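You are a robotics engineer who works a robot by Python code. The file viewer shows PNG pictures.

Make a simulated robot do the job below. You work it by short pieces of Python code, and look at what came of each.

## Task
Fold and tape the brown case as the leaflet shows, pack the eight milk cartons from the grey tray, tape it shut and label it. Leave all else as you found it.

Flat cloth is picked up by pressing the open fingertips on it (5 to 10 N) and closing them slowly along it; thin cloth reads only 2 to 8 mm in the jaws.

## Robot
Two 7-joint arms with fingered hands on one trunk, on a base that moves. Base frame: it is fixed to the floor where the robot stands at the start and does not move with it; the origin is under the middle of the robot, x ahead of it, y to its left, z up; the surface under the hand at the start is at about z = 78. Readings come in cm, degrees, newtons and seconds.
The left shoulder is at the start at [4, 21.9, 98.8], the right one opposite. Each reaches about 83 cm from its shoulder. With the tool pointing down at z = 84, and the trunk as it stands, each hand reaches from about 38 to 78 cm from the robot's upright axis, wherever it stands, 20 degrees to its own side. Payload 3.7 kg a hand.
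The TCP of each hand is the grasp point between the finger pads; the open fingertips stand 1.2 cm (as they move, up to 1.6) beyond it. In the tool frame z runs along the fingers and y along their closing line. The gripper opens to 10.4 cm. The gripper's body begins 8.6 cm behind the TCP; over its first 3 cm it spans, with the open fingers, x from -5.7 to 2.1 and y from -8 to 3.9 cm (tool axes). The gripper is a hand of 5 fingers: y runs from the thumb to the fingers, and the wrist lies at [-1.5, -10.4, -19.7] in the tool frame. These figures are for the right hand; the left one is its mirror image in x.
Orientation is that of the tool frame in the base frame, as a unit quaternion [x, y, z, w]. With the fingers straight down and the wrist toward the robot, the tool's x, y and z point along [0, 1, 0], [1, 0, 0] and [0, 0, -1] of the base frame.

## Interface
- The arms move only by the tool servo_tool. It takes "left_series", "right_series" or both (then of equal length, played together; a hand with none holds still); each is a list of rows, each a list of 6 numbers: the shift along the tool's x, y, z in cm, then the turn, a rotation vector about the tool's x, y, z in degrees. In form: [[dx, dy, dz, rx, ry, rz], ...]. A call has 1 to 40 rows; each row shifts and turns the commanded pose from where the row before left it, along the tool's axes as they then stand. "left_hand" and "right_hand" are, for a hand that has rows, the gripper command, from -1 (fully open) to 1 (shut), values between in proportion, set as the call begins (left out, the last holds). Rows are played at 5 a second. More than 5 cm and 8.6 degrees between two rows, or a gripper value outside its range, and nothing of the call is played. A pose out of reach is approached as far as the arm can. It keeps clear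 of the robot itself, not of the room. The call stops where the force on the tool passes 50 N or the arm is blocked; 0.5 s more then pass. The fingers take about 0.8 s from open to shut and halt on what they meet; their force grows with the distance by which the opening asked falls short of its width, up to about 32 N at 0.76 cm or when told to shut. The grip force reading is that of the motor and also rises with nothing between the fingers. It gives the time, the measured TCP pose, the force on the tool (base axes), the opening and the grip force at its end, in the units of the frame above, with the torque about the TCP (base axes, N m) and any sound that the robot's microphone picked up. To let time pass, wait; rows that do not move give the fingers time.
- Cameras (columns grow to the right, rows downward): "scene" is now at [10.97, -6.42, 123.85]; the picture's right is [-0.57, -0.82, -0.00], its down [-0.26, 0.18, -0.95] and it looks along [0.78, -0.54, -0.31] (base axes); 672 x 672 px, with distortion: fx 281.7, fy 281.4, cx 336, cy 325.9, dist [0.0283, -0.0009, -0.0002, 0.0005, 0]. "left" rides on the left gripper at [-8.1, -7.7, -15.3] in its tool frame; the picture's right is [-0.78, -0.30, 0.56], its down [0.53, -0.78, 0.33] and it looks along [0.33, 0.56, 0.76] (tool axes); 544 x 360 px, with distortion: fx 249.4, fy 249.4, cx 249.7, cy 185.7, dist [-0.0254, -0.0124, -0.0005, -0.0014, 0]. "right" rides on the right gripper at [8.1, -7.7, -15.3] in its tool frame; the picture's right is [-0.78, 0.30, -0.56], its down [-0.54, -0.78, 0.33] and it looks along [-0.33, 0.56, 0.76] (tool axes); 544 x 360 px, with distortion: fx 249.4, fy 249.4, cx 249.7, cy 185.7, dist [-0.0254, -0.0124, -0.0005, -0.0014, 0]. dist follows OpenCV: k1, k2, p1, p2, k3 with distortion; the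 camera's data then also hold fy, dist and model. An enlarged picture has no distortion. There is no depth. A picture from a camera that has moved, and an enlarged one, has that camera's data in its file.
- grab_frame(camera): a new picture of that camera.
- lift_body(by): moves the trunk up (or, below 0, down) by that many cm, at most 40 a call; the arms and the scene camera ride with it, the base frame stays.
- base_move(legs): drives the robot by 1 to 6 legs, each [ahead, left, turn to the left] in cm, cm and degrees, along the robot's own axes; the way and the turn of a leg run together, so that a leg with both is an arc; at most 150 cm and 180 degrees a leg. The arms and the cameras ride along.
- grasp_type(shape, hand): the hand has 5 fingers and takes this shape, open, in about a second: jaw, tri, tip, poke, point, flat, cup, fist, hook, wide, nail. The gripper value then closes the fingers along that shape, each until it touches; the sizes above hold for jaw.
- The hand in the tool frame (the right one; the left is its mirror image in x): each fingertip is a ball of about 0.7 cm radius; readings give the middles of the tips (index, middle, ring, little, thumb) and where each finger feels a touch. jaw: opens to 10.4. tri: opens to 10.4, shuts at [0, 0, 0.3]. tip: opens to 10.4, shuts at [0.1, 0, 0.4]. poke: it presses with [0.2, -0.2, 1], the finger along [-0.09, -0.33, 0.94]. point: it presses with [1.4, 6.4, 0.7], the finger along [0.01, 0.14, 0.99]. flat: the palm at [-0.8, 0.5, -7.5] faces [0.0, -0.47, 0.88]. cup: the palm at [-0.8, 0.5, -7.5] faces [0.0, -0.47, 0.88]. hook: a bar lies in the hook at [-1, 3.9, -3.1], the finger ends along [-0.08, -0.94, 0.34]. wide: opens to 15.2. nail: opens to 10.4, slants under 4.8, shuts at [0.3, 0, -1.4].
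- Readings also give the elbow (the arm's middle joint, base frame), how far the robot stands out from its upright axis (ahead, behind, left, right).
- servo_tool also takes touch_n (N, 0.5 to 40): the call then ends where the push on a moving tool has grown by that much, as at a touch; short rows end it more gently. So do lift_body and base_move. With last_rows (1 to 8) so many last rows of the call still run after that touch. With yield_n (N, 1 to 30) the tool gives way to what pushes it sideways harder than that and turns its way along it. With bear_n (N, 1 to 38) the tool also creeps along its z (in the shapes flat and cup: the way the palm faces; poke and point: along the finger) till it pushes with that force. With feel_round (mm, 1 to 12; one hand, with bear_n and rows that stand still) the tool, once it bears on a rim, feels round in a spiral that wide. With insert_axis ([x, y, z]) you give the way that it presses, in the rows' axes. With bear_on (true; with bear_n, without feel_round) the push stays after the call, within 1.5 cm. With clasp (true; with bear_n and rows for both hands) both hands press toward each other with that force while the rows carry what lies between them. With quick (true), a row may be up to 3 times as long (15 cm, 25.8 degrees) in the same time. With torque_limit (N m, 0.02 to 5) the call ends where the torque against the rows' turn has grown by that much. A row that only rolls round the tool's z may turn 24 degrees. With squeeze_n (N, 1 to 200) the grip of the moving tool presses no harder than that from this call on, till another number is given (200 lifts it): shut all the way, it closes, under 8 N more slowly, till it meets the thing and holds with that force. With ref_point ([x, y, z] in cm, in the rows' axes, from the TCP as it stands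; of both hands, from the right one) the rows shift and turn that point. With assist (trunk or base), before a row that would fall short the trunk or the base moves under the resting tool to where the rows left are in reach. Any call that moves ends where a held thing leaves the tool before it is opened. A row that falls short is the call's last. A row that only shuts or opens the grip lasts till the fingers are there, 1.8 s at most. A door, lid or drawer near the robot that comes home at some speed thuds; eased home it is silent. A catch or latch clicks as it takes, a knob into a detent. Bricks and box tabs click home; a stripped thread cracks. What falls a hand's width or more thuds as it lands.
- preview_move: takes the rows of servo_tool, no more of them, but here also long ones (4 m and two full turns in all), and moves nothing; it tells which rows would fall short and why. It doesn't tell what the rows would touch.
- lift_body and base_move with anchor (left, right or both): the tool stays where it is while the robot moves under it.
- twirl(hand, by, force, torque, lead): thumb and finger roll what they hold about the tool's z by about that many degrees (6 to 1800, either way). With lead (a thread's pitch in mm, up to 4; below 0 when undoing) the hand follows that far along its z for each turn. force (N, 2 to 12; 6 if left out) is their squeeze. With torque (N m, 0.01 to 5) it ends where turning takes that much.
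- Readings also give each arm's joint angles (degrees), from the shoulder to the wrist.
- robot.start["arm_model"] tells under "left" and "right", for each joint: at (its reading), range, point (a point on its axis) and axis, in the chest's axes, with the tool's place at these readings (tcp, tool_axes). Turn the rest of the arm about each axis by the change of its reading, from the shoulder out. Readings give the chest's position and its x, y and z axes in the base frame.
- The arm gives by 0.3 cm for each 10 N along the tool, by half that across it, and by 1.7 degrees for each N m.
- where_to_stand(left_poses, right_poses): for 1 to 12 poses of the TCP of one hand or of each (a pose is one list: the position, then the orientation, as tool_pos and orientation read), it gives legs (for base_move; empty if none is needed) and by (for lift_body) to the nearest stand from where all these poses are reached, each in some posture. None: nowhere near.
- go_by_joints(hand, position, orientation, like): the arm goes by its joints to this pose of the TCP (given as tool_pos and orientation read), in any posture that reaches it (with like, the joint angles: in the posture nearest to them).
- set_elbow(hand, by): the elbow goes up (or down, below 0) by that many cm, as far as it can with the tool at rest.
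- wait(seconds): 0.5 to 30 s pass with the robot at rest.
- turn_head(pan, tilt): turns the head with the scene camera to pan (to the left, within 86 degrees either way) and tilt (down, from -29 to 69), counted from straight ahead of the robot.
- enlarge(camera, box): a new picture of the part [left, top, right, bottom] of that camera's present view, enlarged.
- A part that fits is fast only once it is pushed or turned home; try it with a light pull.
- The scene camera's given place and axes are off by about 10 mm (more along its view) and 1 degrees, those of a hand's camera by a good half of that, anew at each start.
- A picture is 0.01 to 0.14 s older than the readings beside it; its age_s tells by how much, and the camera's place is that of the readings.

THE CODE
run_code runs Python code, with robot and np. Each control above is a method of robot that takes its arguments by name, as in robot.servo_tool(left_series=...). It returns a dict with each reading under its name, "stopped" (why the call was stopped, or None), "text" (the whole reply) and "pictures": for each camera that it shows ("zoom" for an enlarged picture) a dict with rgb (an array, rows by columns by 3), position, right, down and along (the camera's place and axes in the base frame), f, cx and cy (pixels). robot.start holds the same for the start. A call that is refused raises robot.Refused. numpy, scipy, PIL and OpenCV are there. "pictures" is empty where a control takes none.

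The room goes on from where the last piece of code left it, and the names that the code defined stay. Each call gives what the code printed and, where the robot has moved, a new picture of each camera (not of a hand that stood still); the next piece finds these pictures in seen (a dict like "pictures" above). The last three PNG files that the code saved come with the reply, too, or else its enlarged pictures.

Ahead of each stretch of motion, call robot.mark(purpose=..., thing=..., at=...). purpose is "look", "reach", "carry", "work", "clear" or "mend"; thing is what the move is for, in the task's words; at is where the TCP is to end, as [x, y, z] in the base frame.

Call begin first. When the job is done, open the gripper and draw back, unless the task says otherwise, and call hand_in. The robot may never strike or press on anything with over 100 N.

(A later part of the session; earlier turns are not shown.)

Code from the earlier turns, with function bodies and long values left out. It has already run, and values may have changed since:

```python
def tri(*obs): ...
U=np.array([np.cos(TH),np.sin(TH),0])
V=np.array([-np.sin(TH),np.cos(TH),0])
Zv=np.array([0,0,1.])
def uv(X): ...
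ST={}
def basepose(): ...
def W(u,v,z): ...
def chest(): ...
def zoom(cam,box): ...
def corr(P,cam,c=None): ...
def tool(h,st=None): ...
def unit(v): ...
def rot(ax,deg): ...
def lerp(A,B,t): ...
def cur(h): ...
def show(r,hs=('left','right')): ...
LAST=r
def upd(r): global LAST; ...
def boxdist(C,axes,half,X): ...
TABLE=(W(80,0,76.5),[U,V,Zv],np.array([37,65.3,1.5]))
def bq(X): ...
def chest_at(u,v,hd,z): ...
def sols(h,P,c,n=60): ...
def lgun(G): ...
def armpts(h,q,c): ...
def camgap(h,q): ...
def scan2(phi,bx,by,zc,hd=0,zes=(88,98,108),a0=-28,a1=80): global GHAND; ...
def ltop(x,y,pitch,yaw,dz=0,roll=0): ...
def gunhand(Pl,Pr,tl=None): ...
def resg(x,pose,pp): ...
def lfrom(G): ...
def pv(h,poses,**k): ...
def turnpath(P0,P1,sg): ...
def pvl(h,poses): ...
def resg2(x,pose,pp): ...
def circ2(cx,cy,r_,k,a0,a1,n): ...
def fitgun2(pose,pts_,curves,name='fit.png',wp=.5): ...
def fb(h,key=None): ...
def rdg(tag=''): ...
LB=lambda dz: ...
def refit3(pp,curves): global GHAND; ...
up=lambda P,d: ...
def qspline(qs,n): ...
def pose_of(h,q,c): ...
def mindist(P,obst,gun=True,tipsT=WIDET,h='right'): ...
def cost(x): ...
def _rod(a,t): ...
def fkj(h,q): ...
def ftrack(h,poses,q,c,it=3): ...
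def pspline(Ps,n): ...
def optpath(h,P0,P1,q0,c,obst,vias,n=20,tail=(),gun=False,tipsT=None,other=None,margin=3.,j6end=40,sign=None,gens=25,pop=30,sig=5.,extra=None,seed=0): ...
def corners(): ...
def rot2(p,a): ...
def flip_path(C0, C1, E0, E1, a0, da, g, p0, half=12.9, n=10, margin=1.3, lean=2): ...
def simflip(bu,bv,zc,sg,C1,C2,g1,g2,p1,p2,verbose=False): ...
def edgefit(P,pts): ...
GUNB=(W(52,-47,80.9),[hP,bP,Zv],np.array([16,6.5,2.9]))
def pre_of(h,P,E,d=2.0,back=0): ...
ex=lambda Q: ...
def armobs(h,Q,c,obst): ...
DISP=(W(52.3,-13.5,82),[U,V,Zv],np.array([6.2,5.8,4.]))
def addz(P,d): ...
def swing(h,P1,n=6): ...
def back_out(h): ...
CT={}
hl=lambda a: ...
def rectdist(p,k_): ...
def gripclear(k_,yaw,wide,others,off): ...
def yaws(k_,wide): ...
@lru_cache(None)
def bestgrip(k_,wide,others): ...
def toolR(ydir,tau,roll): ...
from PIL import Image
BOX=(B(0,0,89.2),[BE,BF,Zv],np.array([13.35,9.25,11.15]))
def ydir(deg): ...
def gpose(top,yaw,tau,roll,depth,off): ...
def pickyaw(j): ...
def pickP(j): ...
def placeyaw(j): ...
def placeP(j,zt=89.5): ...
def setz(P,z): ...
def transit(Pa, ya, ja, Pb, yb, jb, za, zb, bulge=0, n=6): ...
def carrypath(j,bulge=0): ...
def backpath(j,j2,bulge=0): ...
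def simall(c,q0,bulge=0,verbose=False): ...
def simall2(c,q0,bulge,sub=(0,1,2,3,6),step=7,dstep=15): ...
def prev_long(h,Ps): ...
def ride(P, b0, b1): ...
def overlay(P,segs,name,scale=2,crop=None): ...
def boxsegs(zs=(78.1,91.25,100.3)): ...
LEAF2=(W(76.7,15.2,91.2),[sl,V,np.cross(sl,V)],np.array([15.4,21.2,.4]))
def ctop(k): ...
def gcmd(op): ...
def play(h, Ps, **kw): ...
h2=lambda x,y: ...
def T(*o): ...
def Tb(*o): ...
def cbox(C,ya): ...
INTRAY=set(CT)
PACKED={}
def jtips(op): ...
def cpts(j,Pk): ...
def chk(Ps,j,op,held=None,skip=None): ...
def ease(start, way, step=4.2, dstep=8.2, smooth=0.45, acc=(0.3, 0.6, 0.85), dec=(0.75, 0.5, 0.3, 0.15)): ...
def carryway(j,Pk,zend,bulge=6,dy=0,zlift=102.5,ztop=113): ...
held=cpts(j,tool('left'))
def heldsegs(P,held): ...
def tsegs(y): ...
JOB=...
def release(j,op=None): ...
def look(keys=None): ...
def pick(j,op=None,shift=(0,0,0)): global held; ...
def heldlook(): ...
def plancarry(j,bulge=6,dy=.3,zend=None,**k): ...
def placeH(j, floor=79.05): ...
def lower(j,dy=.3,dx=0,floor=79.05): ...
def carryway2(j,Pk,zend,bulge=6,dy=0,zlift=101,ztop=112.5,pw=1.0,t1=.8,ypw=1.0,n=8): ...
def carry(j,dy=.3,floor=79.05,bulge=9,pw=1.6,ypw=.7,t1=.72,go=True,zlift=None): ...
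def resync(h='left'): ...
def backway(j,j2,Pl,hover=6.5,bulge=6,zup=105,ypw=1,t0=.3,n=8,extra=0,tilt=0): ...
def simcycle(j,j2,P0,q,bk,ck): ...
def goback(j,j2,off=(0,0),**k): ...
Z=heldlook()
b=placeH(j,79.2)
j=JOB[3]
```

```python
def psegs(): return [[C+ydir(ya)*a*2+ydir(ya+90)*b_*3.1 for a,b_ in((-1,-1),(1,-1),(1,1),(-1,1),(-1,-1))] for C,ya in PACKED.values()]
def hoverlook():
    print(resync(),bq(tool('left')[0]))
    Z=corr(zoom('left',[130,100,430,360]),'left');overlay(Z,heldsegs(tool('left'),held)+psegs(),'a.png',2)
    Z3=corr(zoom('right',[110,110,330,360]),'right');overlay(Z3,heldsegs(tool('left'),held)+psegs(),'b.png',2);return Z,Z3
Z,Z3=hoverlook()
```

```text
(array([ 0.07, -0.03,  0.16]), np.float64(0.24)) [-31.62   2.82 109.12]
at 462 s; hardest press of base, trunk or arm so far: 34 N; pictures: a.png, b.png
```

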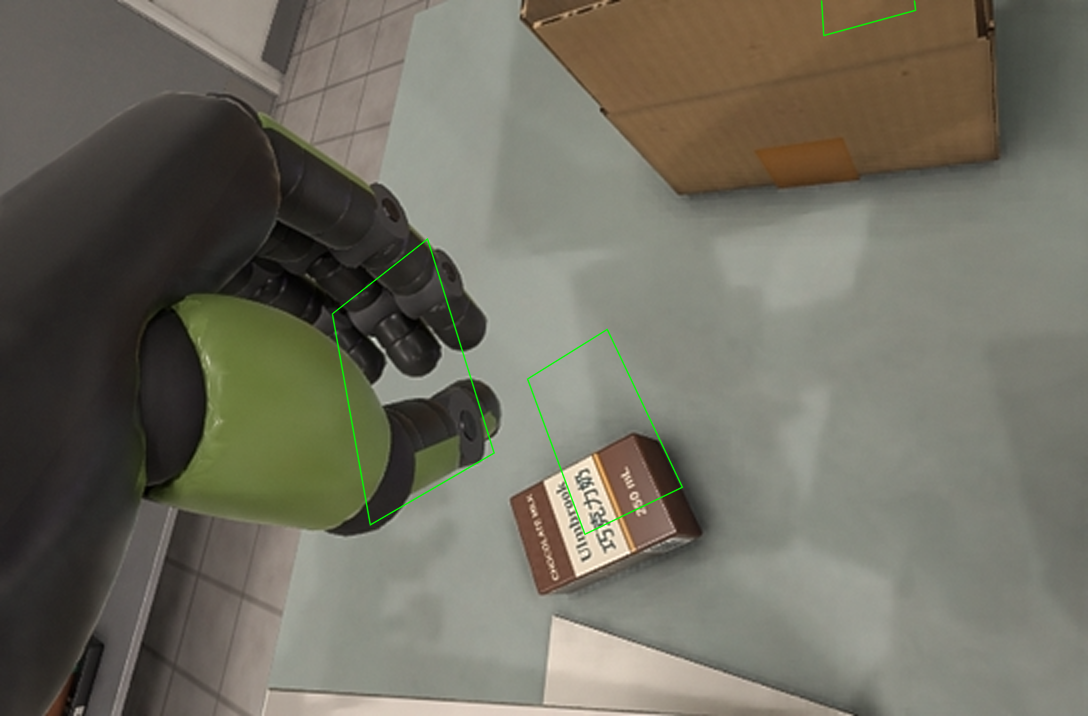

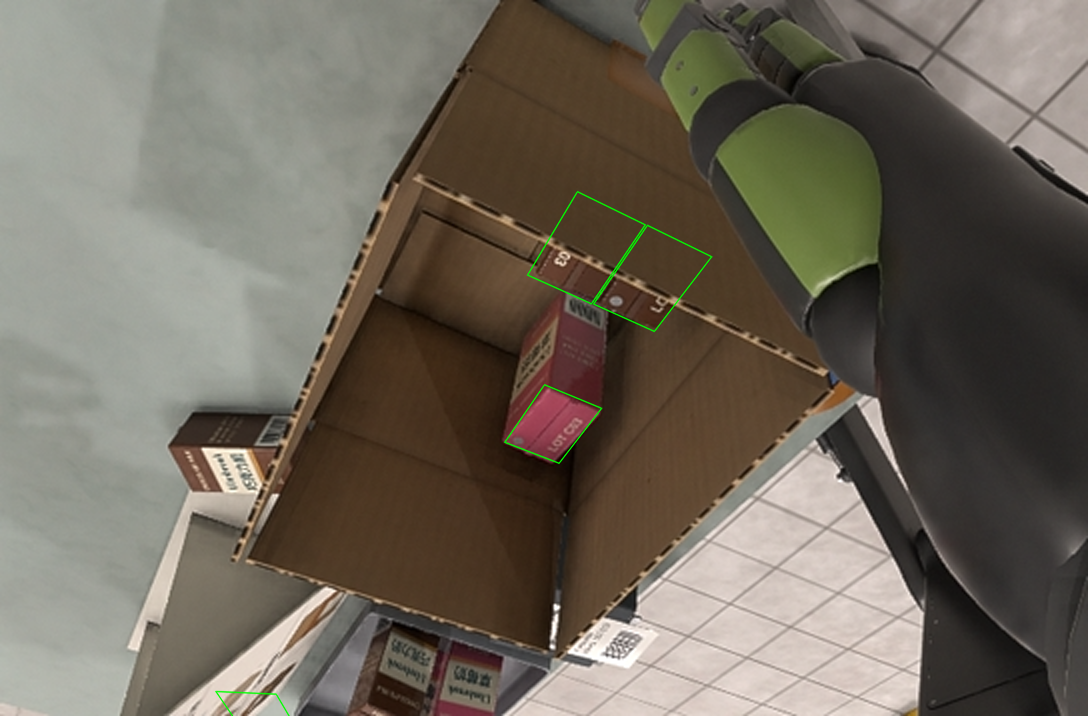

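```python
print(LAST['text'])
ZS=corr(zoom('scene',[280,280,380,380]),'scene');Image.fromarray(ZS['rgb']).resize((1344,1344),Image.BICUBIC).save('b.png')
ZL=corr(zoom('left',[230,230,380,350]),'left');Image.fromarray(ZL['rgb']).resize((1088,716),Image.BICUBIC).save('a.png')
Z5=corr(zoom('scene',[110,200,340,430]),'scene');overlay(Z5,[ctop(k) for k in INTRAY]+[[W(69,-5.8,78),W(84.4,-5.8,104.4),W(84.4,36.2,104.4),W(69,36.2,78),W(69,-5.8,78)]],'c.png',2)
```

```text
time: 461.4
left_tool_pos: [60.45, -46.27, 108.96]
left_orientation: [0.997, 0.067, 0.036, 0.034]
left_wrist_force: [0.3, -0.3, 0.6]
left_torque: [0.02, 0.03, 0.01]
left_finger_gap: 2.76
left_grip_force: 0.0
left_shape: jaw
left_fingertips: [[-0.56, 1.9, 0.4], [1.07, 2.18, 0.39], [2.81, 2.74, 0.06], [4.24, 2.17, -1.26], [-0.05, -2.0, 0.3]]
left_joint angles: [66.2, 71.5, -49.5, 108.3, 94.1, -68.2, -14.3]
left_elbow: [47.37, -9.28, 118.81]
right_tool_pos: [40.91, -89.04, 105.44]
right_orientation: [0.821, -0.223, 0.16, -0.501]
right_wrist_force: [0.4, 0.4, -0.1]
right_torque: [0.02, -0.01, 0.02]
right_finger_gap: 0.0
right_grip_force: 0.1
right_shape: flat
right_fingertips: [[1.11, 9.67, -2.45], [-0.98, 10.6, -1.98], [-3.34, 9.84, -2.39], [-5.42, 7.73, -3.82], [4.07, 5.7, -4.69]]
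right_joint angles: [64.3, 32.5, -36.4, 71.7, 79.4, -104.7, 114.7]
right_elbow: [6.57, -90.24, 111.66]
left joints allow a turn about the tool's z of: [160.0, -170.0]
trunk travel left (down, up): [-45.8, 1.3]
robot x, y, heading: [4.84, -42.26, -35.9]
stands out: [62.3, 30.0, 59.0, 45.3]
chest position: [5.31, -42.25, 122.14]
chest axes: [[0.8115, -0.5843, -0.0014], [0.5843, 0.8115, -0.0016], [0.0021, 0.0005, 1.0]]
head pan, tilt: [32.0, 47.9]
heard: thud
hardest press of base, trunk or arm so far: 34 N
stopped in row 18 (left hand): the held thing left the tool; the commanded pose is now the measured one
at 462 s; hardest press of base, trunk or arm so far: 34 N; pictures: b.png, a.png, c.png
```

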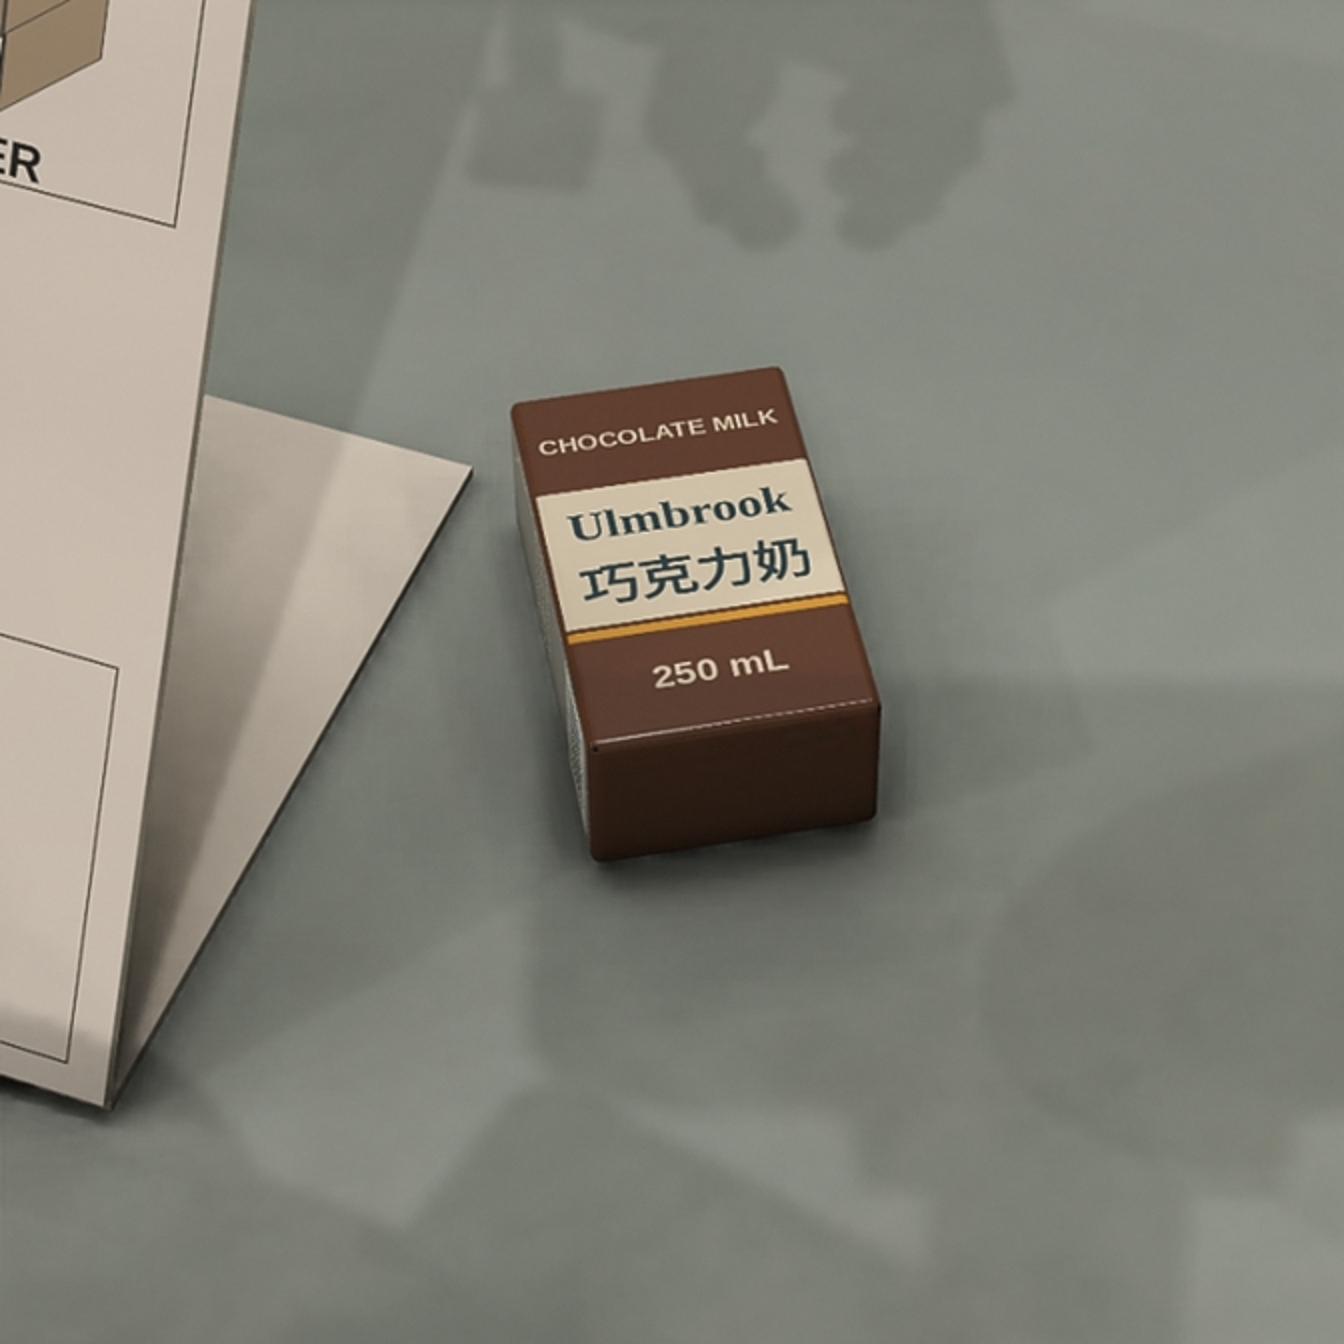

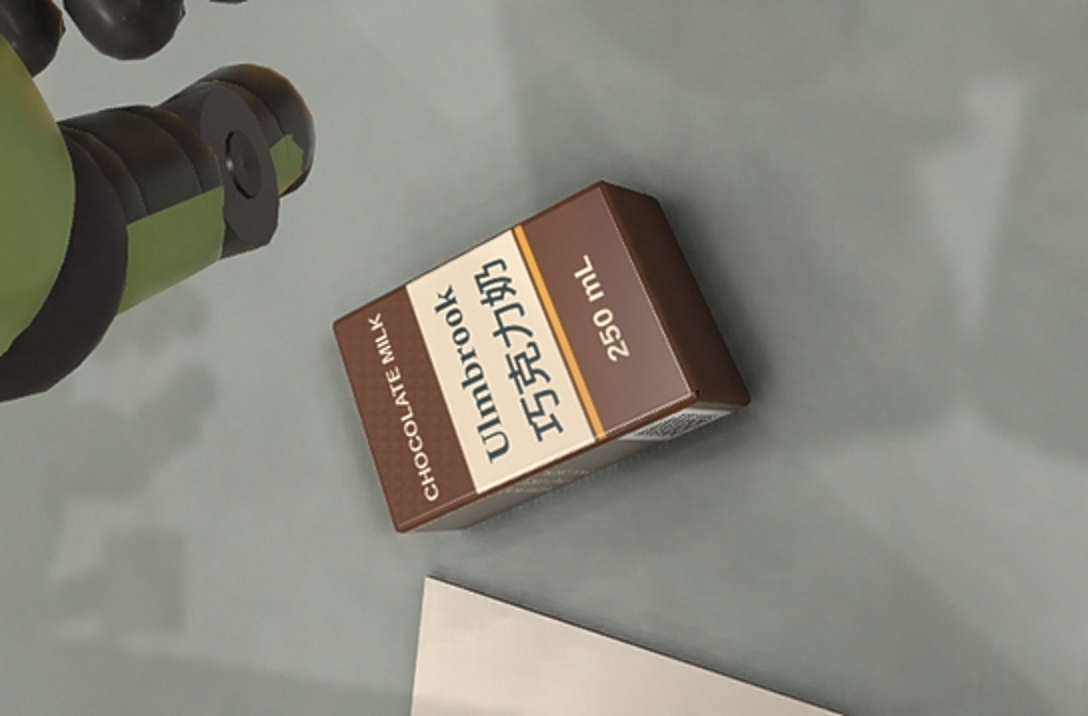

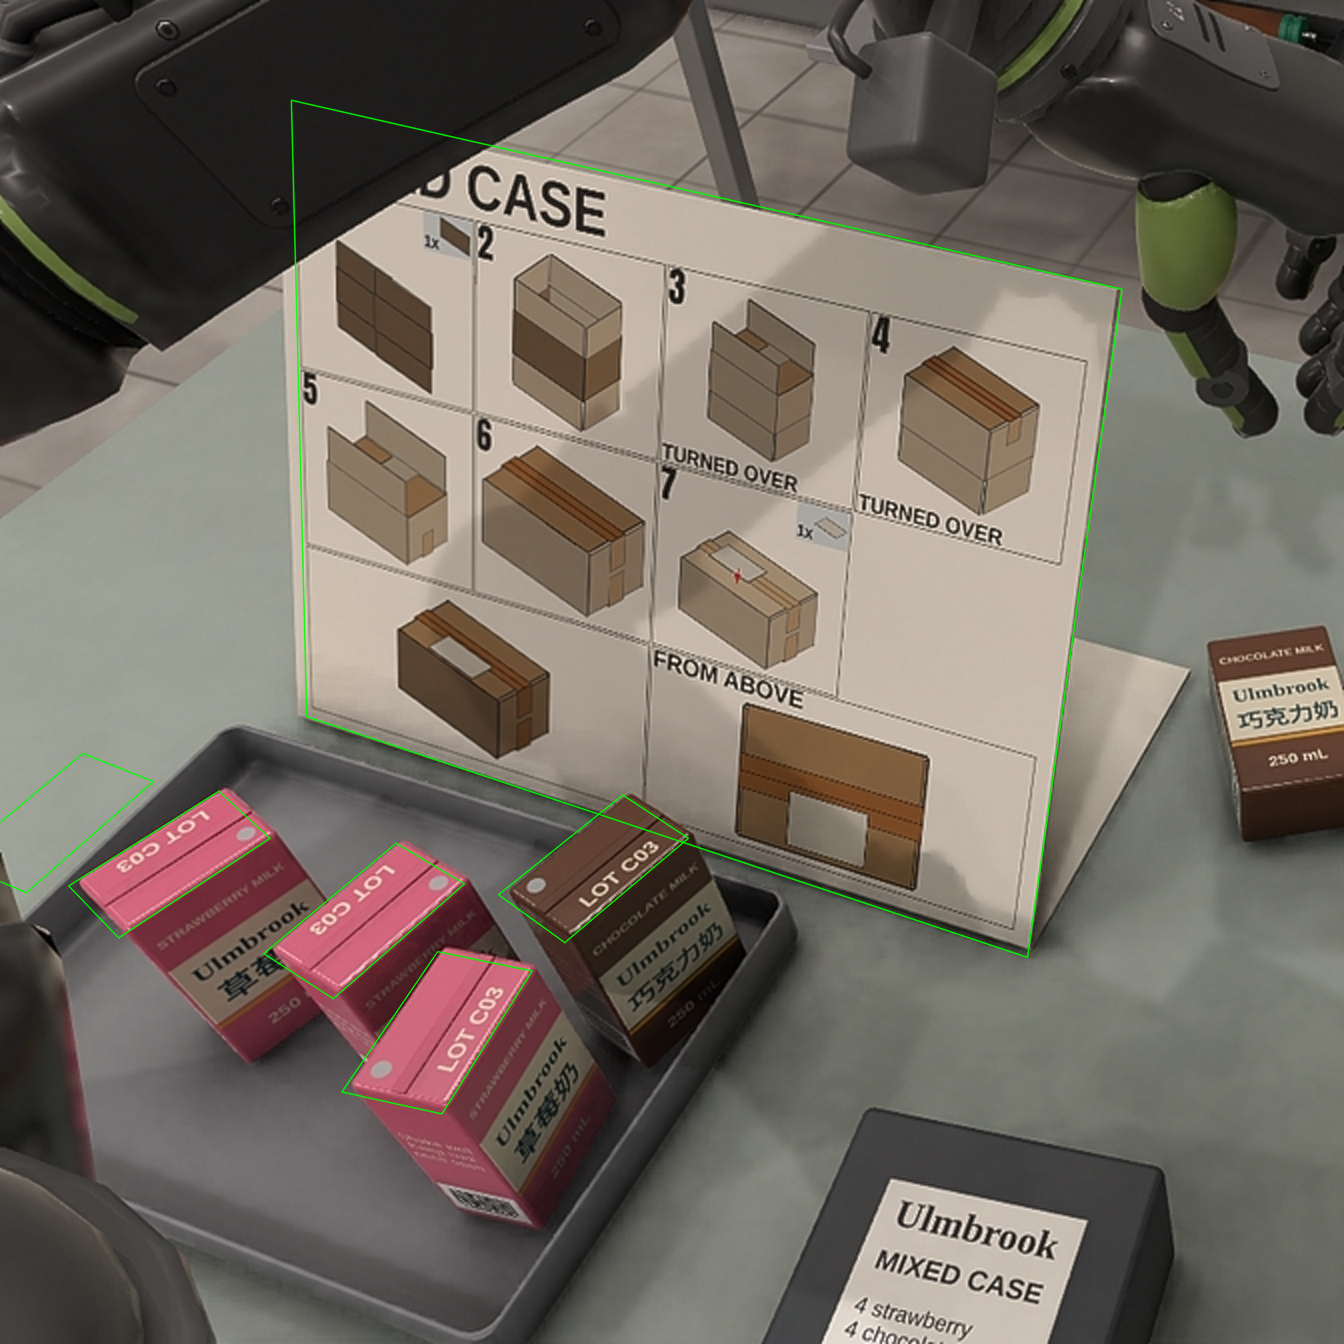

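```python
cs=[tri((ZS,*h2(*a)),(ZL,*h2(*b_))) for a,b_ in(((511,405),(396,532)),((782,366),(332,323)),((880,703),(603,182)),((593,748),(700,396)))]
for X,res in cs: print(uv(X).round(2),res)
X=np.array([x for x,_ in cs]);GC=X.mean(0);gd=unit(((X[0]+X[1]-X[2]-X[3])/2)*[1,1,0]);gyaw=np.degrees(np.arctan2(gd@V,gd@U));print(uv(GC),gyaw,np.linalg.norm(X[0]-X[1]),np.linalg.norm(X[1]-X[2]))
# clearance of the failed swing to the leaflet
Pk=pickP(j);Ps=ease(Pk,carryway2(j,Pk,100.6,8,.1,101.4,112.4,1.6,.72,.7),dec=(.7,.35,.1))
print([round(float(boxdist(*LEAF2,P[0]+held@P[1].T).min()),1) for P in Ps[6:20]]);print(np.array([uv(P[0]) for P in Ps[6:20]]).round().T)
def liepose(s,lean,h=80.6,y=None):
    # s: cm from the carton's middle toward its top end; lean>0: wrist toward the top end
    yv=np.cross(Zv,gd);R=toolR(yv,0,0);R=rot(yv,lean)@R;return (np.r_[(GC+gd*s)[:2],h],R)
for lean in(0,15,30):
    P=liepose(2,lean);print(lean,'wrist',uv(P[0]+P[1]@np.array([1.5,-10.4,-19.7])).round())
    for st in((*basepose(),122),(*basepose(),112),(27,-31,-11,116)):
        s_=sols('left',P,chest_at(*st),24);print('  ',np.round(st),len(s_),[q.round().astype(int).tolist() for q,_ in s_[:24:5]])
```

```text
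[87.75 -7.03 81.39] [0.03 0.03]
[ 91.02 -12.32  81.45] [0.05 0.05]
[ 82.   -17.79  81.85] [0.1 0.1]
[ 78.74 -12.66  81.89] [0.1 0.1]
[ 84.88 -12.45  81.65] 31.62297312432468 6.220541911617424 10.5496527387954
[10.5, 8.8, 7.3, 6.0, 4.9, 4.1, 3.4, 3.8, 5.8, 7.6, 10.7, 14.2, 18.1, 22.1]
[[ 61.  63.  65.  66.  68.  69.  71.  72.  73.  74.  75.  76.  76.  77.]
 [ 19.  15.  11.   7.   4.  -0.  -4.  -8. -12. -16. -19. -23. -28. -32.]
 [102. 102. 102. 103. 103. 104. 105. 106. 107. 109. 110. 111. 112. 112.]]
0 wrist [ 91. -21. 100.]
   [ 22. -36. -11. 122.] 0 []
   [ 22. -36. -11. 112.] 0 []
   [ 27 -31 -11 116] 12 [[62, -14, 48, 39, 99, 104, -67], [83, 17, -116, 39, -88, 100, -25], [87, 14, -132, 39, -74, 95, -26]]
15 wrist [ 95. -18. 100.]
   [ 22. -36. -11. 122.] 0 []
   [ 22. -36. -11. 112.] 0 []
   [ 27 -31 -11 116] 0 []
30 wrist [ 99. -16.  98.]
   [ 22. -36. -11. 122.] 0 []
   [ 22. -36. -11. 112.] 0 []
   [ 27 -31 -11 116] 0 []
at 462 s; hardest press of base, trunk or arm so far: 34 N; pictures: none, as the robot has not moved
```

```python
GC[2]=81.9
def liepose(s,lean,h=80.3):
    yv=np.cross(Zv,gd);R=rot(yv,lean)@toolR(yv,0,0);return (np.r_[(GC+gd*s)[:2],h],R)
LEAN=8;SG=2.0;PL=liepose(SG,LEAN);Cmid=np.r_[GC[:2],80.0];Rc0=np.array([np.cross(np.cross(Zv,gd),gd),np.cross(Zv,gd),gd]).T  # thickness, width, height axes
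print(np.linalg.det(Rc0),uv(PL[0]+PL[1]@np.array([1.5,-10.4,-19.7])))
def cartonpose(u,v,yaw,th,zc):
    # carton tilted up by th (0 lying, 90 upright), middle at height zc
    d=ydir(yaw);w=np.cross(Zv,d);hgt=d*np.cos(np.radians(th))+Zv*np.sin(np.radians(th));return (W(u,v,zc),np.array([np.cross(w,hgt),w,hgt]).T)
def handfor(Cp,PL=PL):
    Rrel=Rc0.T@PL[1];prel=Rc0.T@(PL[0]-Cmid);return (Cp[0]+Cp[1]@prel,Cp[1]@Rrel)
def lowest(th): return 5.25*np.sin(np.radians(th))+2*np.cos(np.radians(th))
def standway(su,sv,sy):
    g=uv(GC);out=[]
    for f,th,cl in((0,0,1.5),(.2,15,2.6),(.5,40,2.6),(.8,65,2.4),(1,85,1.6),(1,90,.8)):
        out.append(handfor(cartonpose(g[0]+(su-g[0])*f,g[1]+(sv-g[1])*f,gyaw+(sy-gyaw)*f,th,78+lowest(th)+cl)))
    return out
OB=[BOX,LEAF2,DISP,GUNB,TABLE]
for hd in(-28,-36):
  for su,sv,sy in((84,-17,0),(84,-18,-10),(82,-17,5)):
    st=(*basepose()[:2],hd);c=chest_at(*st,122.1)
    cs_=[chest_at(*basepose()[:2],h_,122.1) for h_ in np.linspace(-11.3,hd,8)];q=np.array(ST['left_joint angles'])
    for c_ in cs_: q=ftrack('left',[cur('left')],q,c_)[0][-1]
    P0=cur('left');y0=np.degrees(np.arctan2(P0[1][:,1]@V,P0[1][:,1]@U));y1=gyaw+90
    app=[((P0[0]*(1-f)+addz(PL,7)[0]*f)*[1,1,0]+Zv*z+W(0,-4,0)*4*f*(1-f),rot(np.cross(Zv,gd),LEAN*f)@toolR(ydir(y0+(y1-y0)*f),0,0)) for f,z in((.2,107),(.4,104),(.6,100),(.8,94),(1,87.3))]+[PL]
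    A=ease(P0,app);S=ease(PL,standway(su,sv,sy));top=gpose(W(su,sv,88.5),sy+90,-4,4,1.5,.7)
    Rg=ease(S[-1],[addz(lerp(S[-1],top,.5),1.5),top])
    print(hd,su,sv,sy)
    for nm,Ps_ in(('app',A),('stand',S),('regrip',Rg)):
        Q,E=ftrack('left',Ps_,q,c);q=Q[-1];cl=np.array([mindist(P,OB,False,jtips(7.5),'left')[0] for P in Ps_]).min(0)
        ar=np.array([[(boxdist(*o,armpts('left',q_,c)[0])-armpts('left',q_,c)[1]).min() for o in OB] for q_ in Q[::2]]).min(0)
        print('  ',nm,len(Ps_),'E',E.max().round(1),'dq',np.abs(np.diff(Q,axis=0)).max().round(),'j6',Q[:,5].min().round(),Q[:,5].max().round(),'j7',Q[:,6].max().round(),q.round(),'hand',cl.round(1),'arm',ar.round(1))
```

```text
1.0000000000000004 [ 93.1  -19.6  100.02]
-28 84 -17 0
   app 27 E 0.3 dq 14.0 j6 -115.0 -50.0 j7 137.0 [ 64.  31. -72.  13.  57. -99. 129.] hand [12.2  3.4 21.5 25.8  1.1] arm [11.2  6.6 19.7 24.9 17. ]
   stand 16 E 0.1 dq 20.0 j6 -111.0 -47.0 j7 172.0 [ -2.  -7.  19.  92. -89. -47. 172.] hand [1.9 6.  4.7 1.5 2.3] arm [ 1.9  7.2 -1.4  1.8  4.7]
   regrip 15 E 0.0 dq 15.0 j6 -104.0 -46.0 j7 167.0 [  42.   -1.   31.   70.  -65. -104.   75.] hand [2.2 7.  4.9 2.  3.4] arm [ 1.3 17.6  1.4  1.9  5. ]
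-28 84 -18 -10
   app 27 E 0.3 dq 14.0 j6 -115.0 -50.0 j7 137.0 [ 64.  31. -72.  13.  57. -99. 129.] hand [12.2  3.4 21.5 25.8  1.1] arm [11.2  6.6 19.7 24.9 17. ]
   stand 16 E 0.0 dq 20.0 j6 -108.0 -45.0 j7 172.0 [ -8.   3.  11.  95. -79. -45. 172.] hand [2.8 6.  1.7 3.3 2.3] arm [ 2.9  7.4 -1.9  3.5  4.8]
   regrip 15 E 0.0 dq 14.0 j6 -112.0 -45.0 j7 166.0 [  34.   10.   11.   76.  -42. -112.   76.] hand [2.5 7.1 2.  3.6 3.4] arm [ 2.5 16.3 -1.6  3.6  5. ]
-28 82 -17 5
   app 27 E 0.3 dq 14.0 j6 -115.0 -50.0 j7 137.0 [ 64.  31. -72.  13.  57. -99. 129.] hand [12.2  3.4 21.5 25.8  1.1] arm [11.2  6.6 19.7 24.9 17. ]
   stand 16 E 1.7 dq 22.0 j6 -115.0 -50.0 j7 172.0 [ -2. -12.  20.  92. -94. -50. 172.] hand [ 1.   5.9  5.7 -0.1  2.2] arm [ 1.   7.2 -0.4  0.4  4.7]
   regrip 15 E 0.0 dq 15.0 j6 -103.0 -49.0 j7 169.0 [  43.   -6.   38.   73.  -73. -103.   75.] hand [1.1 6.5 5.8 0.6 3.4] arm [-0.3 17.5  3.2  0.5  5. ]
-36 84 -17 0
   app 27 E 0.0 dq 16.0 j6 -115.0 -38.0 j7 141.0 [  54.   50.  -63.   36.   60. -104.  138.] hand [12.2  3.4 21.5 25.8  1.1] arm [12.3  5.4 19.5 26.7 16.8]
   stand 16 E 0.1 dq 26.0 j6 -112.0 -43.0 j7 172.0 [ -4. -10.  30.  96. -90. -43. 172.] hand [1.9 6.  4.7 1.5 2.3] arm [ 1.9  5.5 -1.1  1.8  4.7]
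   regrip 15 E 0.0 dq 16.0 j6 -104.0 -42.0 j7 166.0 [  37.    3.   39.   79.  -64. -104.   70.] hand [2.2 7.  4.9 2.  3.4] arm [ 0.3 17.6  2.5  1.6  5. ]
-36 84 -18 -10
   app 27 E 0.0 dq 16.0 j6 -115.0 -38.0 j7 141.0 [  54.   50.  -63.   36.   60. -104.  138.] hand [12.2  3.4 21.5 25.8  1.1] arm [12.3  5.4 19.5 26.7 16.8]
   stand 16 E 0.0 dq 25.0 j6 -110.0 -40.0 j7 172.0 [-12.  -2.  24.  99. -81. -40. 172.] hand [2.8 6.  1.7 3.3 2.3] arm [ 2.9  5.5 -1.7  3.5  4.8]
   regrip 15 E 0.0 dq 14.0 j6 -113.0 -40.0 j7 165.0 [  27.   15.   19.   84.  -41. -113.   73.] hand [2.5 7.1 2.  3.6 3.4] arm [ 2.3 16.3 -1.   3.6  5. ]
-36 82 -17 5
   app 27 E 0.0 dq 16.0 j6 -115.0 -38.0 j7 141.0 [  54.   50.  -63.   36.   60. -104.  138.] hand [12.2  3.4 21.5 25.8  1.1] arm [12.3  5.4 19.5 26.7 16.8]
   stand 16 E 0.4 dq 28.0 j6 -115.0 -49.0 j7 172.0 [ -5. -12.  28.  97. -92. -49. 172.] hand [ 1.   5.9  5.7 -0.1  2.2] arm [ 1.   5.5 -0.   0.4  4.7]
   regrip 15 E 0.0 dq 15.0 j6 -105.0 -48.0 j7 169.0 [  38.    0.   42.   82.  -69. -105.   71.] hand [1.1 6.5 5.8 0.6 3.4] arm [-0.8 17.5  3.6  0.5  5. ]
at 462 s; hardest press of base, trunk or arm so far: 34 N; pictures: none, as the robot has not moved
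```

```python
def lie2(Cp,s,lean,h,tau=0):
    # grip on a lying carton, little finger toward its top end; lean>0: wrist toward the top end
    d=Cp[1][:,2];w=Cp[1][:,1];R=rot(w,lean)@toolR(-w,tau,0);return (np.r_[(Cp[0]+d*s)[:2],h],R)
def along(Cp0,P,Cp1): Q=Cp1[1]@Cp0[1].T;return (Cp1[0]+Q@(P[0]-Cp0[0]),Q@P[1])
g=uv(GC);C0=cartonpose(g[0],g[1],gyaw,0,80)
def report(nm,Ps_,q,c,op=7.6):
    Q,E=ftrack('left',Ps_,q,c);cl=np.array([mindist(P,OB,False,jtips(op),'left')[0] for P in Ps_]).min(0)
    ar=np.array([[(boxdist(*o,armpts('left',q_,c)[0])-armpts('left',q_,c)[1]).min() for o in OB] for q_ in Q[::2]]).min(0)
    print('  ',nm,len(Ps_),'E',E.max().round(1),'dq',np.abs(np.diff(np.r_[[q],Q],axis=0)).max().round(),'j6',Q[:,5].min().round(),Q[:,5].max().round(),Q[-1].round(),'hand',cl.round(1),'arm',ar.round(1));return Q[-1]
def mendplan(sA=-2.8,lA=-20,tA=10,lay=(68,-25,0),sB=2.2,lB=35,st=(79,-24,10)):
    PA=lie2(C0,sA,lA,80.3,tA);C1=cartonpose(*lay,0,80);PA1=along(C0,PA,C1);PB=lie2(C1,sB,lB,80.7)
    P0=cur('left');app=ease(P0,[(lerp(P0,PA,.6)[0]*[1,1,0]+Zv*98+W(-1,-2,0),lerp(P0,PA,.7)[1]),addz(PA,6),PA])
    dr=ease(PA,[addz(lerp(PA,PA1,.08),1.6),addz(lerp(PA,PA1,.92),1.6),addz(PA1,.4)],step=3)
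    rl=ease(PA1,[addz(lerp(PA1,PB,.5),1.0),PB])
    sw=[along(C1,PB,cartonpose(*(np.array(lay)*(1-f)+np.array(st)*f),th,78+lowest(th)+cl)) for f,th,cl in((0,4,.8),(.25,25,1.3),(.55,50,1.3),(.85,72,1.2),(1,87,.9),(1,90,.5))]
    S=ease(PB,sw,dstep=7);top=gpose(W(st[0],st[1],88.5),st[2]-90,-4,4,1.8,.7);Rg=ease(S[-1],[addz(lerp(S[-1],top,.5),.8),top])
    return dict(app=app,draw=dr,relean=rl,stand=S,regrip=Rg)
c=chest()
for kw in(dict(),dict(st=(79,-24,30)),dict(st=(80,-25,0)),dict(lay=(67,-26,10),st=(78,-25,30),lA=-15,sA=-2.5)):
    print(kw);q=np.array(ST['left_joint angles'])
    for nm,Ps_ in mendplan(**kw).items(): q=report(nm,Ps_,q,c)
```

```text
{}
   app 11 E 0.0 dq 8.0 j6 -68.0 -44.0 [ 48.  52. -67.  82.  56. -44. -18.] hand [13.2  2.5  9.9 17.5  0.2] arm [18.9  3.4 14.  24.8 17.6]
   draw 11 E 0.0 dq 5.0 j6 -46.0 -45.0 [ 41.  58. -74. 116.  46. -46. -21.] hand [5.  3.  3.7 3.  0.6] arm [12.8  4.  10.  16.9 18. ]
   relean 11 E 0.0 dq 13.0 j6 -87.0 -45.0 [ 57.  30. -72.  42. 117. -87. -66.] hand [5.  3.6 4.  3.2 0.3] arm [12.8  2.2  9.9 17.  12.8]
   stand 17 E 0.0 dq 15.0 j6 -85.0 -30.0 [ 27.  54. -58. 108.   0. -30.  -7.] hand [5.  3.3 0.2 8.  1. ] arm [14.1  2.1  7.6 16.3 13.9]
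   regrip 10 E 0.0 dq 20.0 j6 -46.0 -29.0 [ 63.  52. -80.  82. 107. -46. -57.] hand [ 5.6  4.5  1.  11.6  6.6] arm [14.2  4.8  8.4 17.  16. ]
{'st': (79, -24, 30)}
   app 11 E 0.0 dq 8.0 j6 -68.0 -44.0 [ 48.  52. -67.  82.  56. -44. -18.] hand [13.2  2.5  9.9 17.5  0.2] arm [18.9  3.4 14.  24.8 17.6]
   draw 11 E 0.0 dq 5.0 j6 -46.0 -45.0 [ 41.  58. -74. 116.  46. -46. -21.] hand [5.  3.  3.7 3.  0.6] arm [12.8  4.  10.  16.9 18. ]
   relean 11 E 0.0 dq 13.0 j6 -87.0 -45.0 [ 57.  30. -72.  42. 117. -87. -66.] hand [5.  3.6 4.  3.2 0.3] arm [12.8  2.2  9.9 17.  12.8]
   stand 18 E 0.0 dq 14.0 j6 -85.0 -40.0 [ 38.  48. -71. 110. -13. -57.  16.] hand [4.2 3.1 5.1 5.  1. ] arm [ 8.   2.1  8.3 12.5 13.9]
   regrip 10 E 0.0 dq 15.0 j6 -57.0 -39.0 [ 56.  55. -73.  92.  79. -39. -19.] hand [4.3 8.  5.3 5.6 6.6] arm [ 8.2  8.3  8.5 12.9 16. ]
{'st': (80, -25, 0)}
   app 11 E 0.0 dq 8.0 j6 -68.0 -44.0 [ 48.  52. -67.  82.  56. -44. -18.] hand [13.2  2.5  9.9 17.5  0.2] arm [18.9  3.4 14.  24.8 17.6]
   draw 11 E 0.0 dq 5.0 j6 -46.0 -45.0 [ 41.  58. -74. 116.  46. -46. -21.] hand [5.  3.  3.7 3.  0.6] arm [12.8  4.  10.  16.9 18. ]
   relean 11 E 0.0 dq 13.0 j6 -87.0 -45.0 [ 57.  30. -72.  42. 117. -87. -66.] hand [5.  3.6 4.  3.2 0.3] arm [12.8  2.2  9.9 17.  12.8]
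   stand 17 E 0.0 dq 13.0 j6 -85.0 -18.0 [ 30.  55. -57. 103.  24. -18. -32.] hand [4.7 3.4 1.4 8.  1. ] arm [15.2  2.1  8.5 18.1 13.9]
   regrip 10 E 0.0 dq 21.0 j6 -53.0 -19.0 [ 67.  47. -83.  72. 116. -53. -72.] hand [ 4.7  3.3  2.1 12.4  6.6] arm [15.9  3.5  9.3 18.6 16. ]
{'lay': (67, -26, 10), 'st': (78, -25, 30), 'lA': -15, 'sA': -2.5}
   app 11 E 0.0 dq 6.0 j6 -68.0 -46.0 [ 49.  51. -66.  78.  65. -46. -26.] hand [13.3  1.4 11.7 19.2  0.3] arm [19.9  1.6 14.9 26.6 18. ]
   draw 12 E 0.0 dq 5.0 j6 -53.0 -47.0 [ 40.  54. -72. 116.  43. -53.  -8.] hand [4.1 1.8 4.4 2.  0.7] arm [10.8  2.3 10.7 16.3 18.5]
   relean 10 E 0.0 dq 14.0 j6 -78.0 -51.0 [ 51.  37. -66.  56. 116. -78. -54.] hand [4.1 2.  4.5 2.3 0.3] arm [10.8  1.5 10.3 16.1 13.1]
   stand 17 E 0.0 dq 13.0 j6 -76.0 -44.0 [ 37.  46. -71. 111. -14. -60.  16.] hand [3.3 2.1 6.  4.1 1.1] arm [ 7.3  1.7  8.1 11.5 13.9]
   regrip 10 E 0.0 dq 14.0 j6 -59.0 -40.0 [ 54.  54. -71.  95.  75. -40. -15.] hand [3.3 9.3 6.2 4.8 6.6] arm [ 7.5  9.6  8.7 12.3 16. ]
at 462 s; hardest press of base, trunk or arm so far: 34 N; pictures: none, as the robot has not moved
```

```python
MK=dict(sA=-2.7,lA=-23,tA=8,lay=(67,-26.3,-4),sB=2.2,lB=35,st=(78.5,-24,28));MP=mendplan(**MK);q=np.array(ST['left_joint angles'])
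PA=lie2(C0,MK['sA'],MK['lA'],80.55,MK['tA'])
for nm,Ps_ in MP.items(): q=report(nm,Ps_,q,c)
P0=cur('left');A=ease(P0,[(lerp(P0,PA,.6)[0]*[1,1,0]+Zv*97+W(-1,-2,0),lerp(P0,PA,.8)[1]),addz(PA,8),addz(PA,4)])
print(prev_long('left',A+[PA])['text'].split('\n')[0])
robot.mark(purpose='mend',thing='fallen milk carton',at=[float(x) for x in PA[0]])
r=play('left',A,left_hand=gcmd(8.2),squeeze_n=20);show(r,['left'])
def csegs(Cp): 
    f=lambda a,b_,c_:Cp[0]+Cp[1]@np.array([2*a,3.1*b_,5.25*c_])
    return [[f(a,-1,-1),f(a,1,-1),f(a,1,1),f(a,-1,1),f(a,-1,-1)] for a in(-1,1)]+[[f(-1,b_,c_),f(1,b_,c_)] for b_ in(-1,1) for c_ in(-1,1)]
Z=corr(zoom('left',[130,100,430,360]),'left');overlay(Z,csegs(C0),'a.png',2)
```

```text
app 11 E 0.0 dq 8.0 j6 -68.0 -41.0 [ 47.  54. -67.  85.  51. -41. -15.] hand [13.3  2.6  8.8 17.1  0.4] arm [19.1  3.8 13.2 24.2 17. ]
   draw 12 E 0.0 dq 5.0 j6 -42.0 -41.0 [ 40.  59. -75. 118.  43. -41. -23.] hand [3.8 3.1 3.5 1.7 0.8] arm [13.2  4.5  9.6 16.7 17.5]
   relean 11 E 0.0 dq 14.0 j6 -87.0 -41.0 [ 58.  29. -75.  44. 118. -87. -66.] hand [3.3 5.8 3.8 1.8 0.3] arm [12.7  4.2  9.3 16.5 12.8]
   stand 18 E 0.0 dq 15.0 j6 -85.0 -39.0 [ 38.  49. -72. 111. -13. -56.  16.] hand [3.3 5.  4.4 5.5 1. ] arm [ 8.8  4.2  8.1 12.8 13.9]
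   regrip 10 E 0.0 dq 16.0 j6 -55.0 -37.0 [ 58.  56. -76.  92.  82. -38. -21.] hand [4.5 7.9 4.6 6.1 6.6] arm [ 8.9  8.3  8.3 13.2 16. ]
every row is in reach
stopped: None t 464.7
left uv [ 82.5  -13.99  84.28] F [-0.94 -0.1   0.1 ] T [0.   0.01 0.02] gap 8.23 grip 0.0 q [48.6, 56.8, -64.7, 90.0, 53.5, -45.4, -15.7]
  | left joints allow a turn about the tool's z of: [150.0, -210.0]
  | hardest press of base, trunk or arm so far: 34 N
at 465 s; hardest press of base, trunk or arm so far: 34 N; pictures: scene, left, a.png
```

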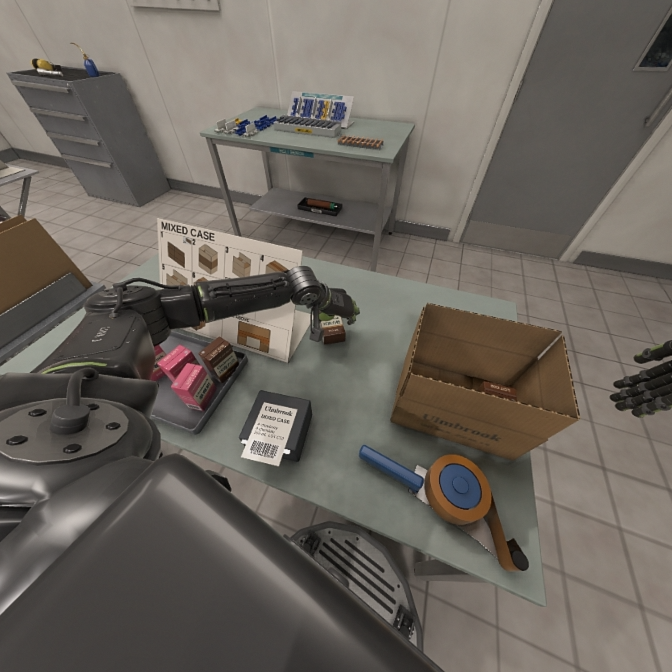

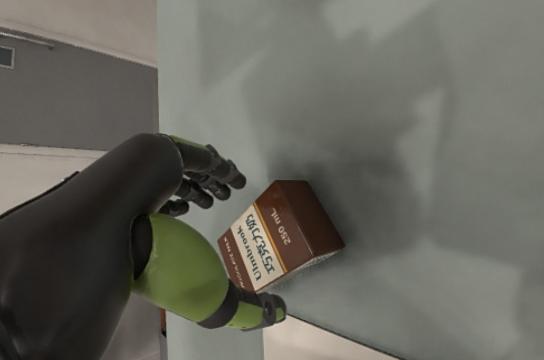

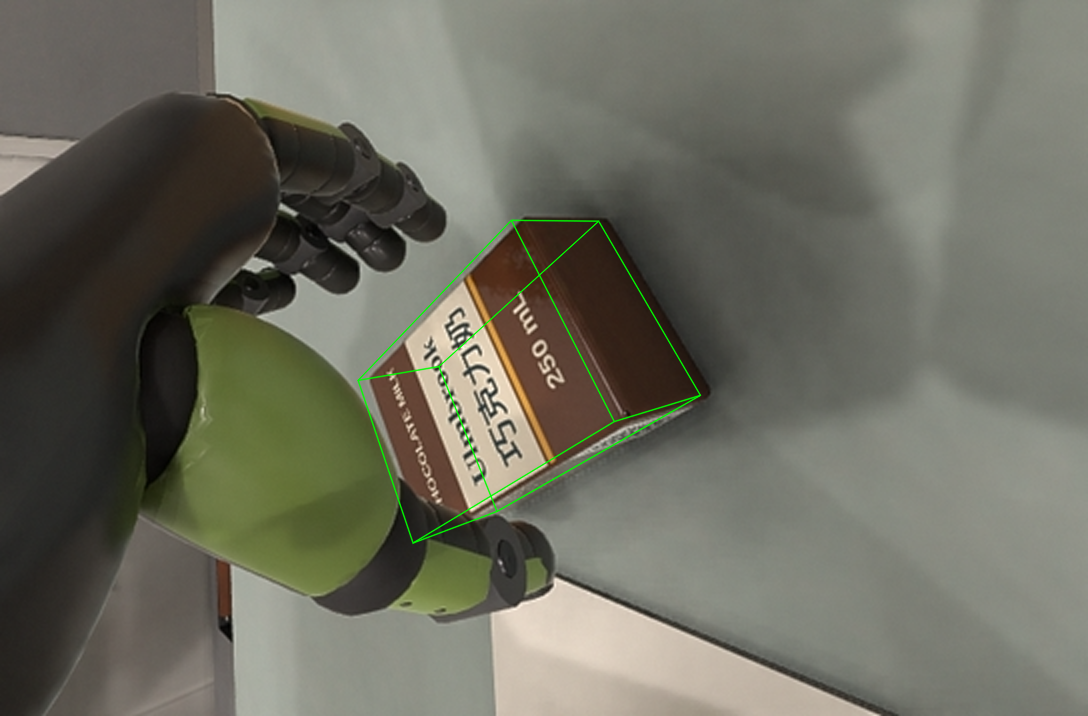

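```python
resync();P0=cur('left')
r=play('left',[lerp(P0,PA,f) for f in(.3,.65,.9,1)]);print('down',r['stopped'],uv(tool('left')[0]-PA[0]).round(2),r['left_wrist_force'],r.get('left_touch'))
r=upd(robot.servo_tool(left_series=[[0]*6],left_hand=1,squeeze_n=20));show(r,['left']);print(ST['left_fingertips'])
t=r.get('left_touch') or []
if t and t[4] and sum(x is not None for x in t[:4])>=2 and 5.3<r['left_finger_gap']<6.4:
    C1=cartonpose(*MK['lay'],0,80);PA1=along(C0,PA,C1)
    dr=ease(PA,[addz(lerp(PA,PA1,.06),1.3),addz(lerp(PA,PA1,.94),1.3),addz(PA1,.1)],step=3)
    robot.mark(purpose='mend',thing='fallen milk carton',at=[float(x) for x in PA1[0]])
    r=play('left',dr);show(r,['left']);print(uv(tool('left')[0]-PA1[0]))
    Z=corr(zoom('left',[130,100,430,360]),'left');overlay(Z,csegs(C1),'a.png',2)
```

```text
down None [0.3  0.12 0.  ] [0.2, 0.5, 0.7] None
stopped: None t 467.6
left uv [ 82.88 -13.76  80.57] F [ 0.17 -0.14  0.2 ] T [-0.02  0.04  0.01] gap 5.62 grip 19.6 q [46.0, 53.6, -65.6, 84.3, 51.2, -41.0, -16.8]
  | left_mean force: [0.09, 0.01, 0.04]
  | left_touch: [[-0.58, 3.16, 0.48], [1.13, 3.12, 0.49], [2.8, 2.94, 0.14], -, [-0.18, -3.2, 0.11]]
  | right_mean force: [-0.12, 0.1, -0.07]
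  | left joints allow a turn about the tool's z of: [110.0, -200.0]
  | hardest press of base, trunk or arm so far: 34 N
[[-0.62, 3.55, 0.39], [1.12, 3.56, 0.3], [2.83, 3.52, -0.04], [4.22, 4.02, -1.19], [-0.08, -3.62, 0.35]]
stopped: None t 471.1
left uv [ 64.6  -26.02  80.68] F [-0.27  0.1  -2.3 ] T [-0.02 -0.01  0.  ] gap 5.43 grip 19.7 q [39.0, 59.3, -74.2, 117.3, 43.5, -40.8, -24.3]
  | left_touch: [[-0.56, 3.23, 0.54], [1.09, 3.06, 0.43], [2.67, 2.98, 0.11], -, [0.05, -3.23, 0.19]]
  | left joints allow a turn about the tool's z of: [220.0, -170.0]
  | hardest press of base, trunk or arm so far: 34 N
[0.29 0.09 0.13]
at 471 s; hardest press of base, trunk or arm so far: 34 N; pictures: scene, left, a.png
```

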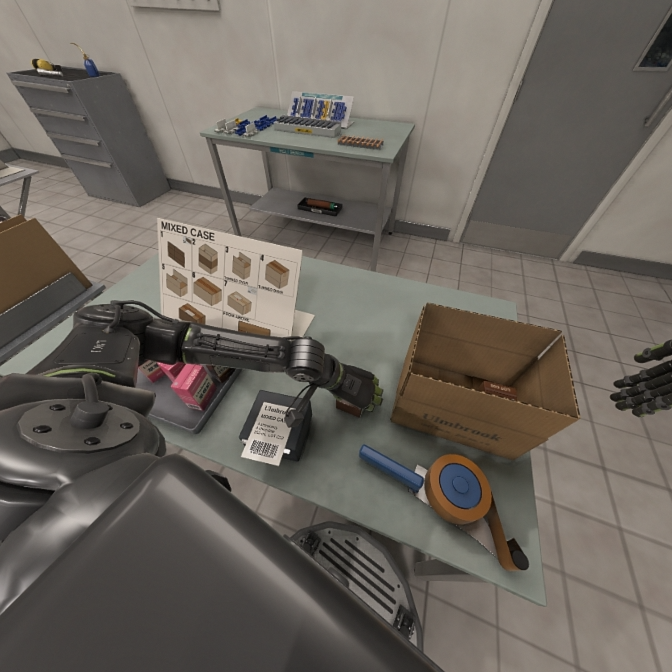

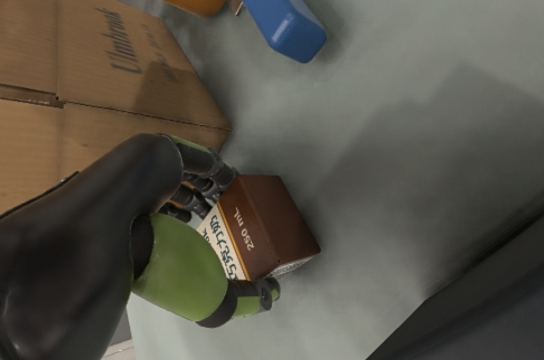

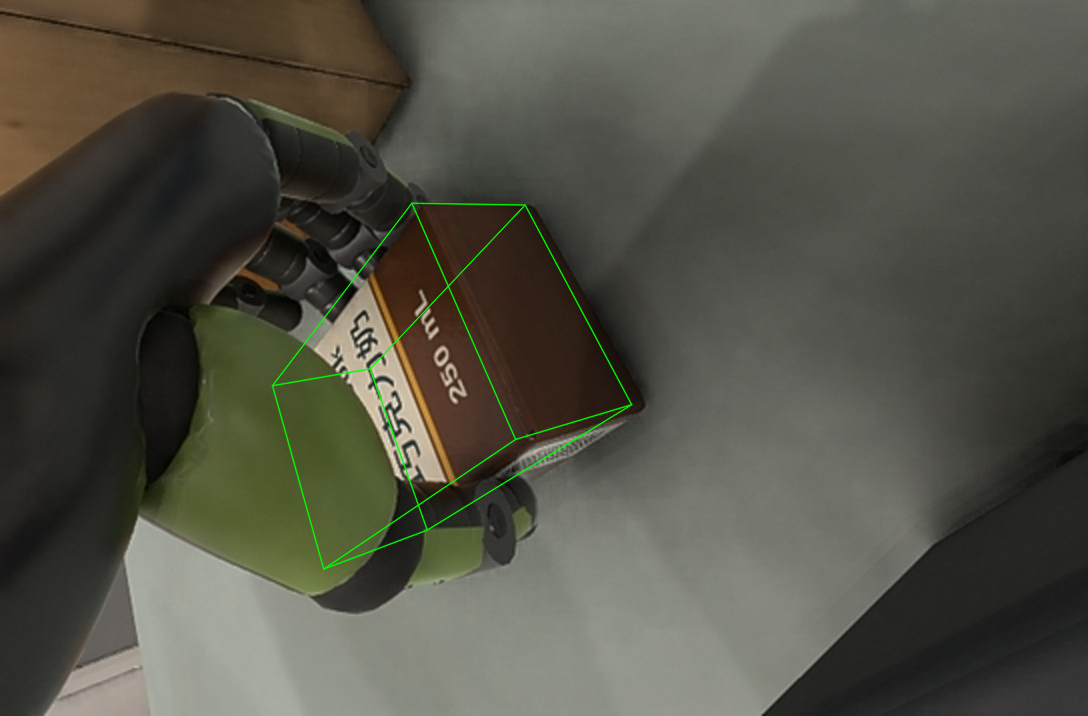

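```python
r=play('left',[addz(cur('left'),-.15)]);r=upd(robot.servo_tool(left_series=[[0]*6],left_hand=gcmd(8.0)));print(r['left_finger_gap'],r['left_wrist_force'],r.get('left_touch'))
ZL=corr(zoom('left',[170,140,370,340]),'left');overlay(ZL,csegs(C1),'a.png',2)
```

```text
8.15 [0.6, 0.3, -0.2] None
at 474 s; hardest press of base, trunk or arm so far: 34 N; pictures: scene, left, a.png
```

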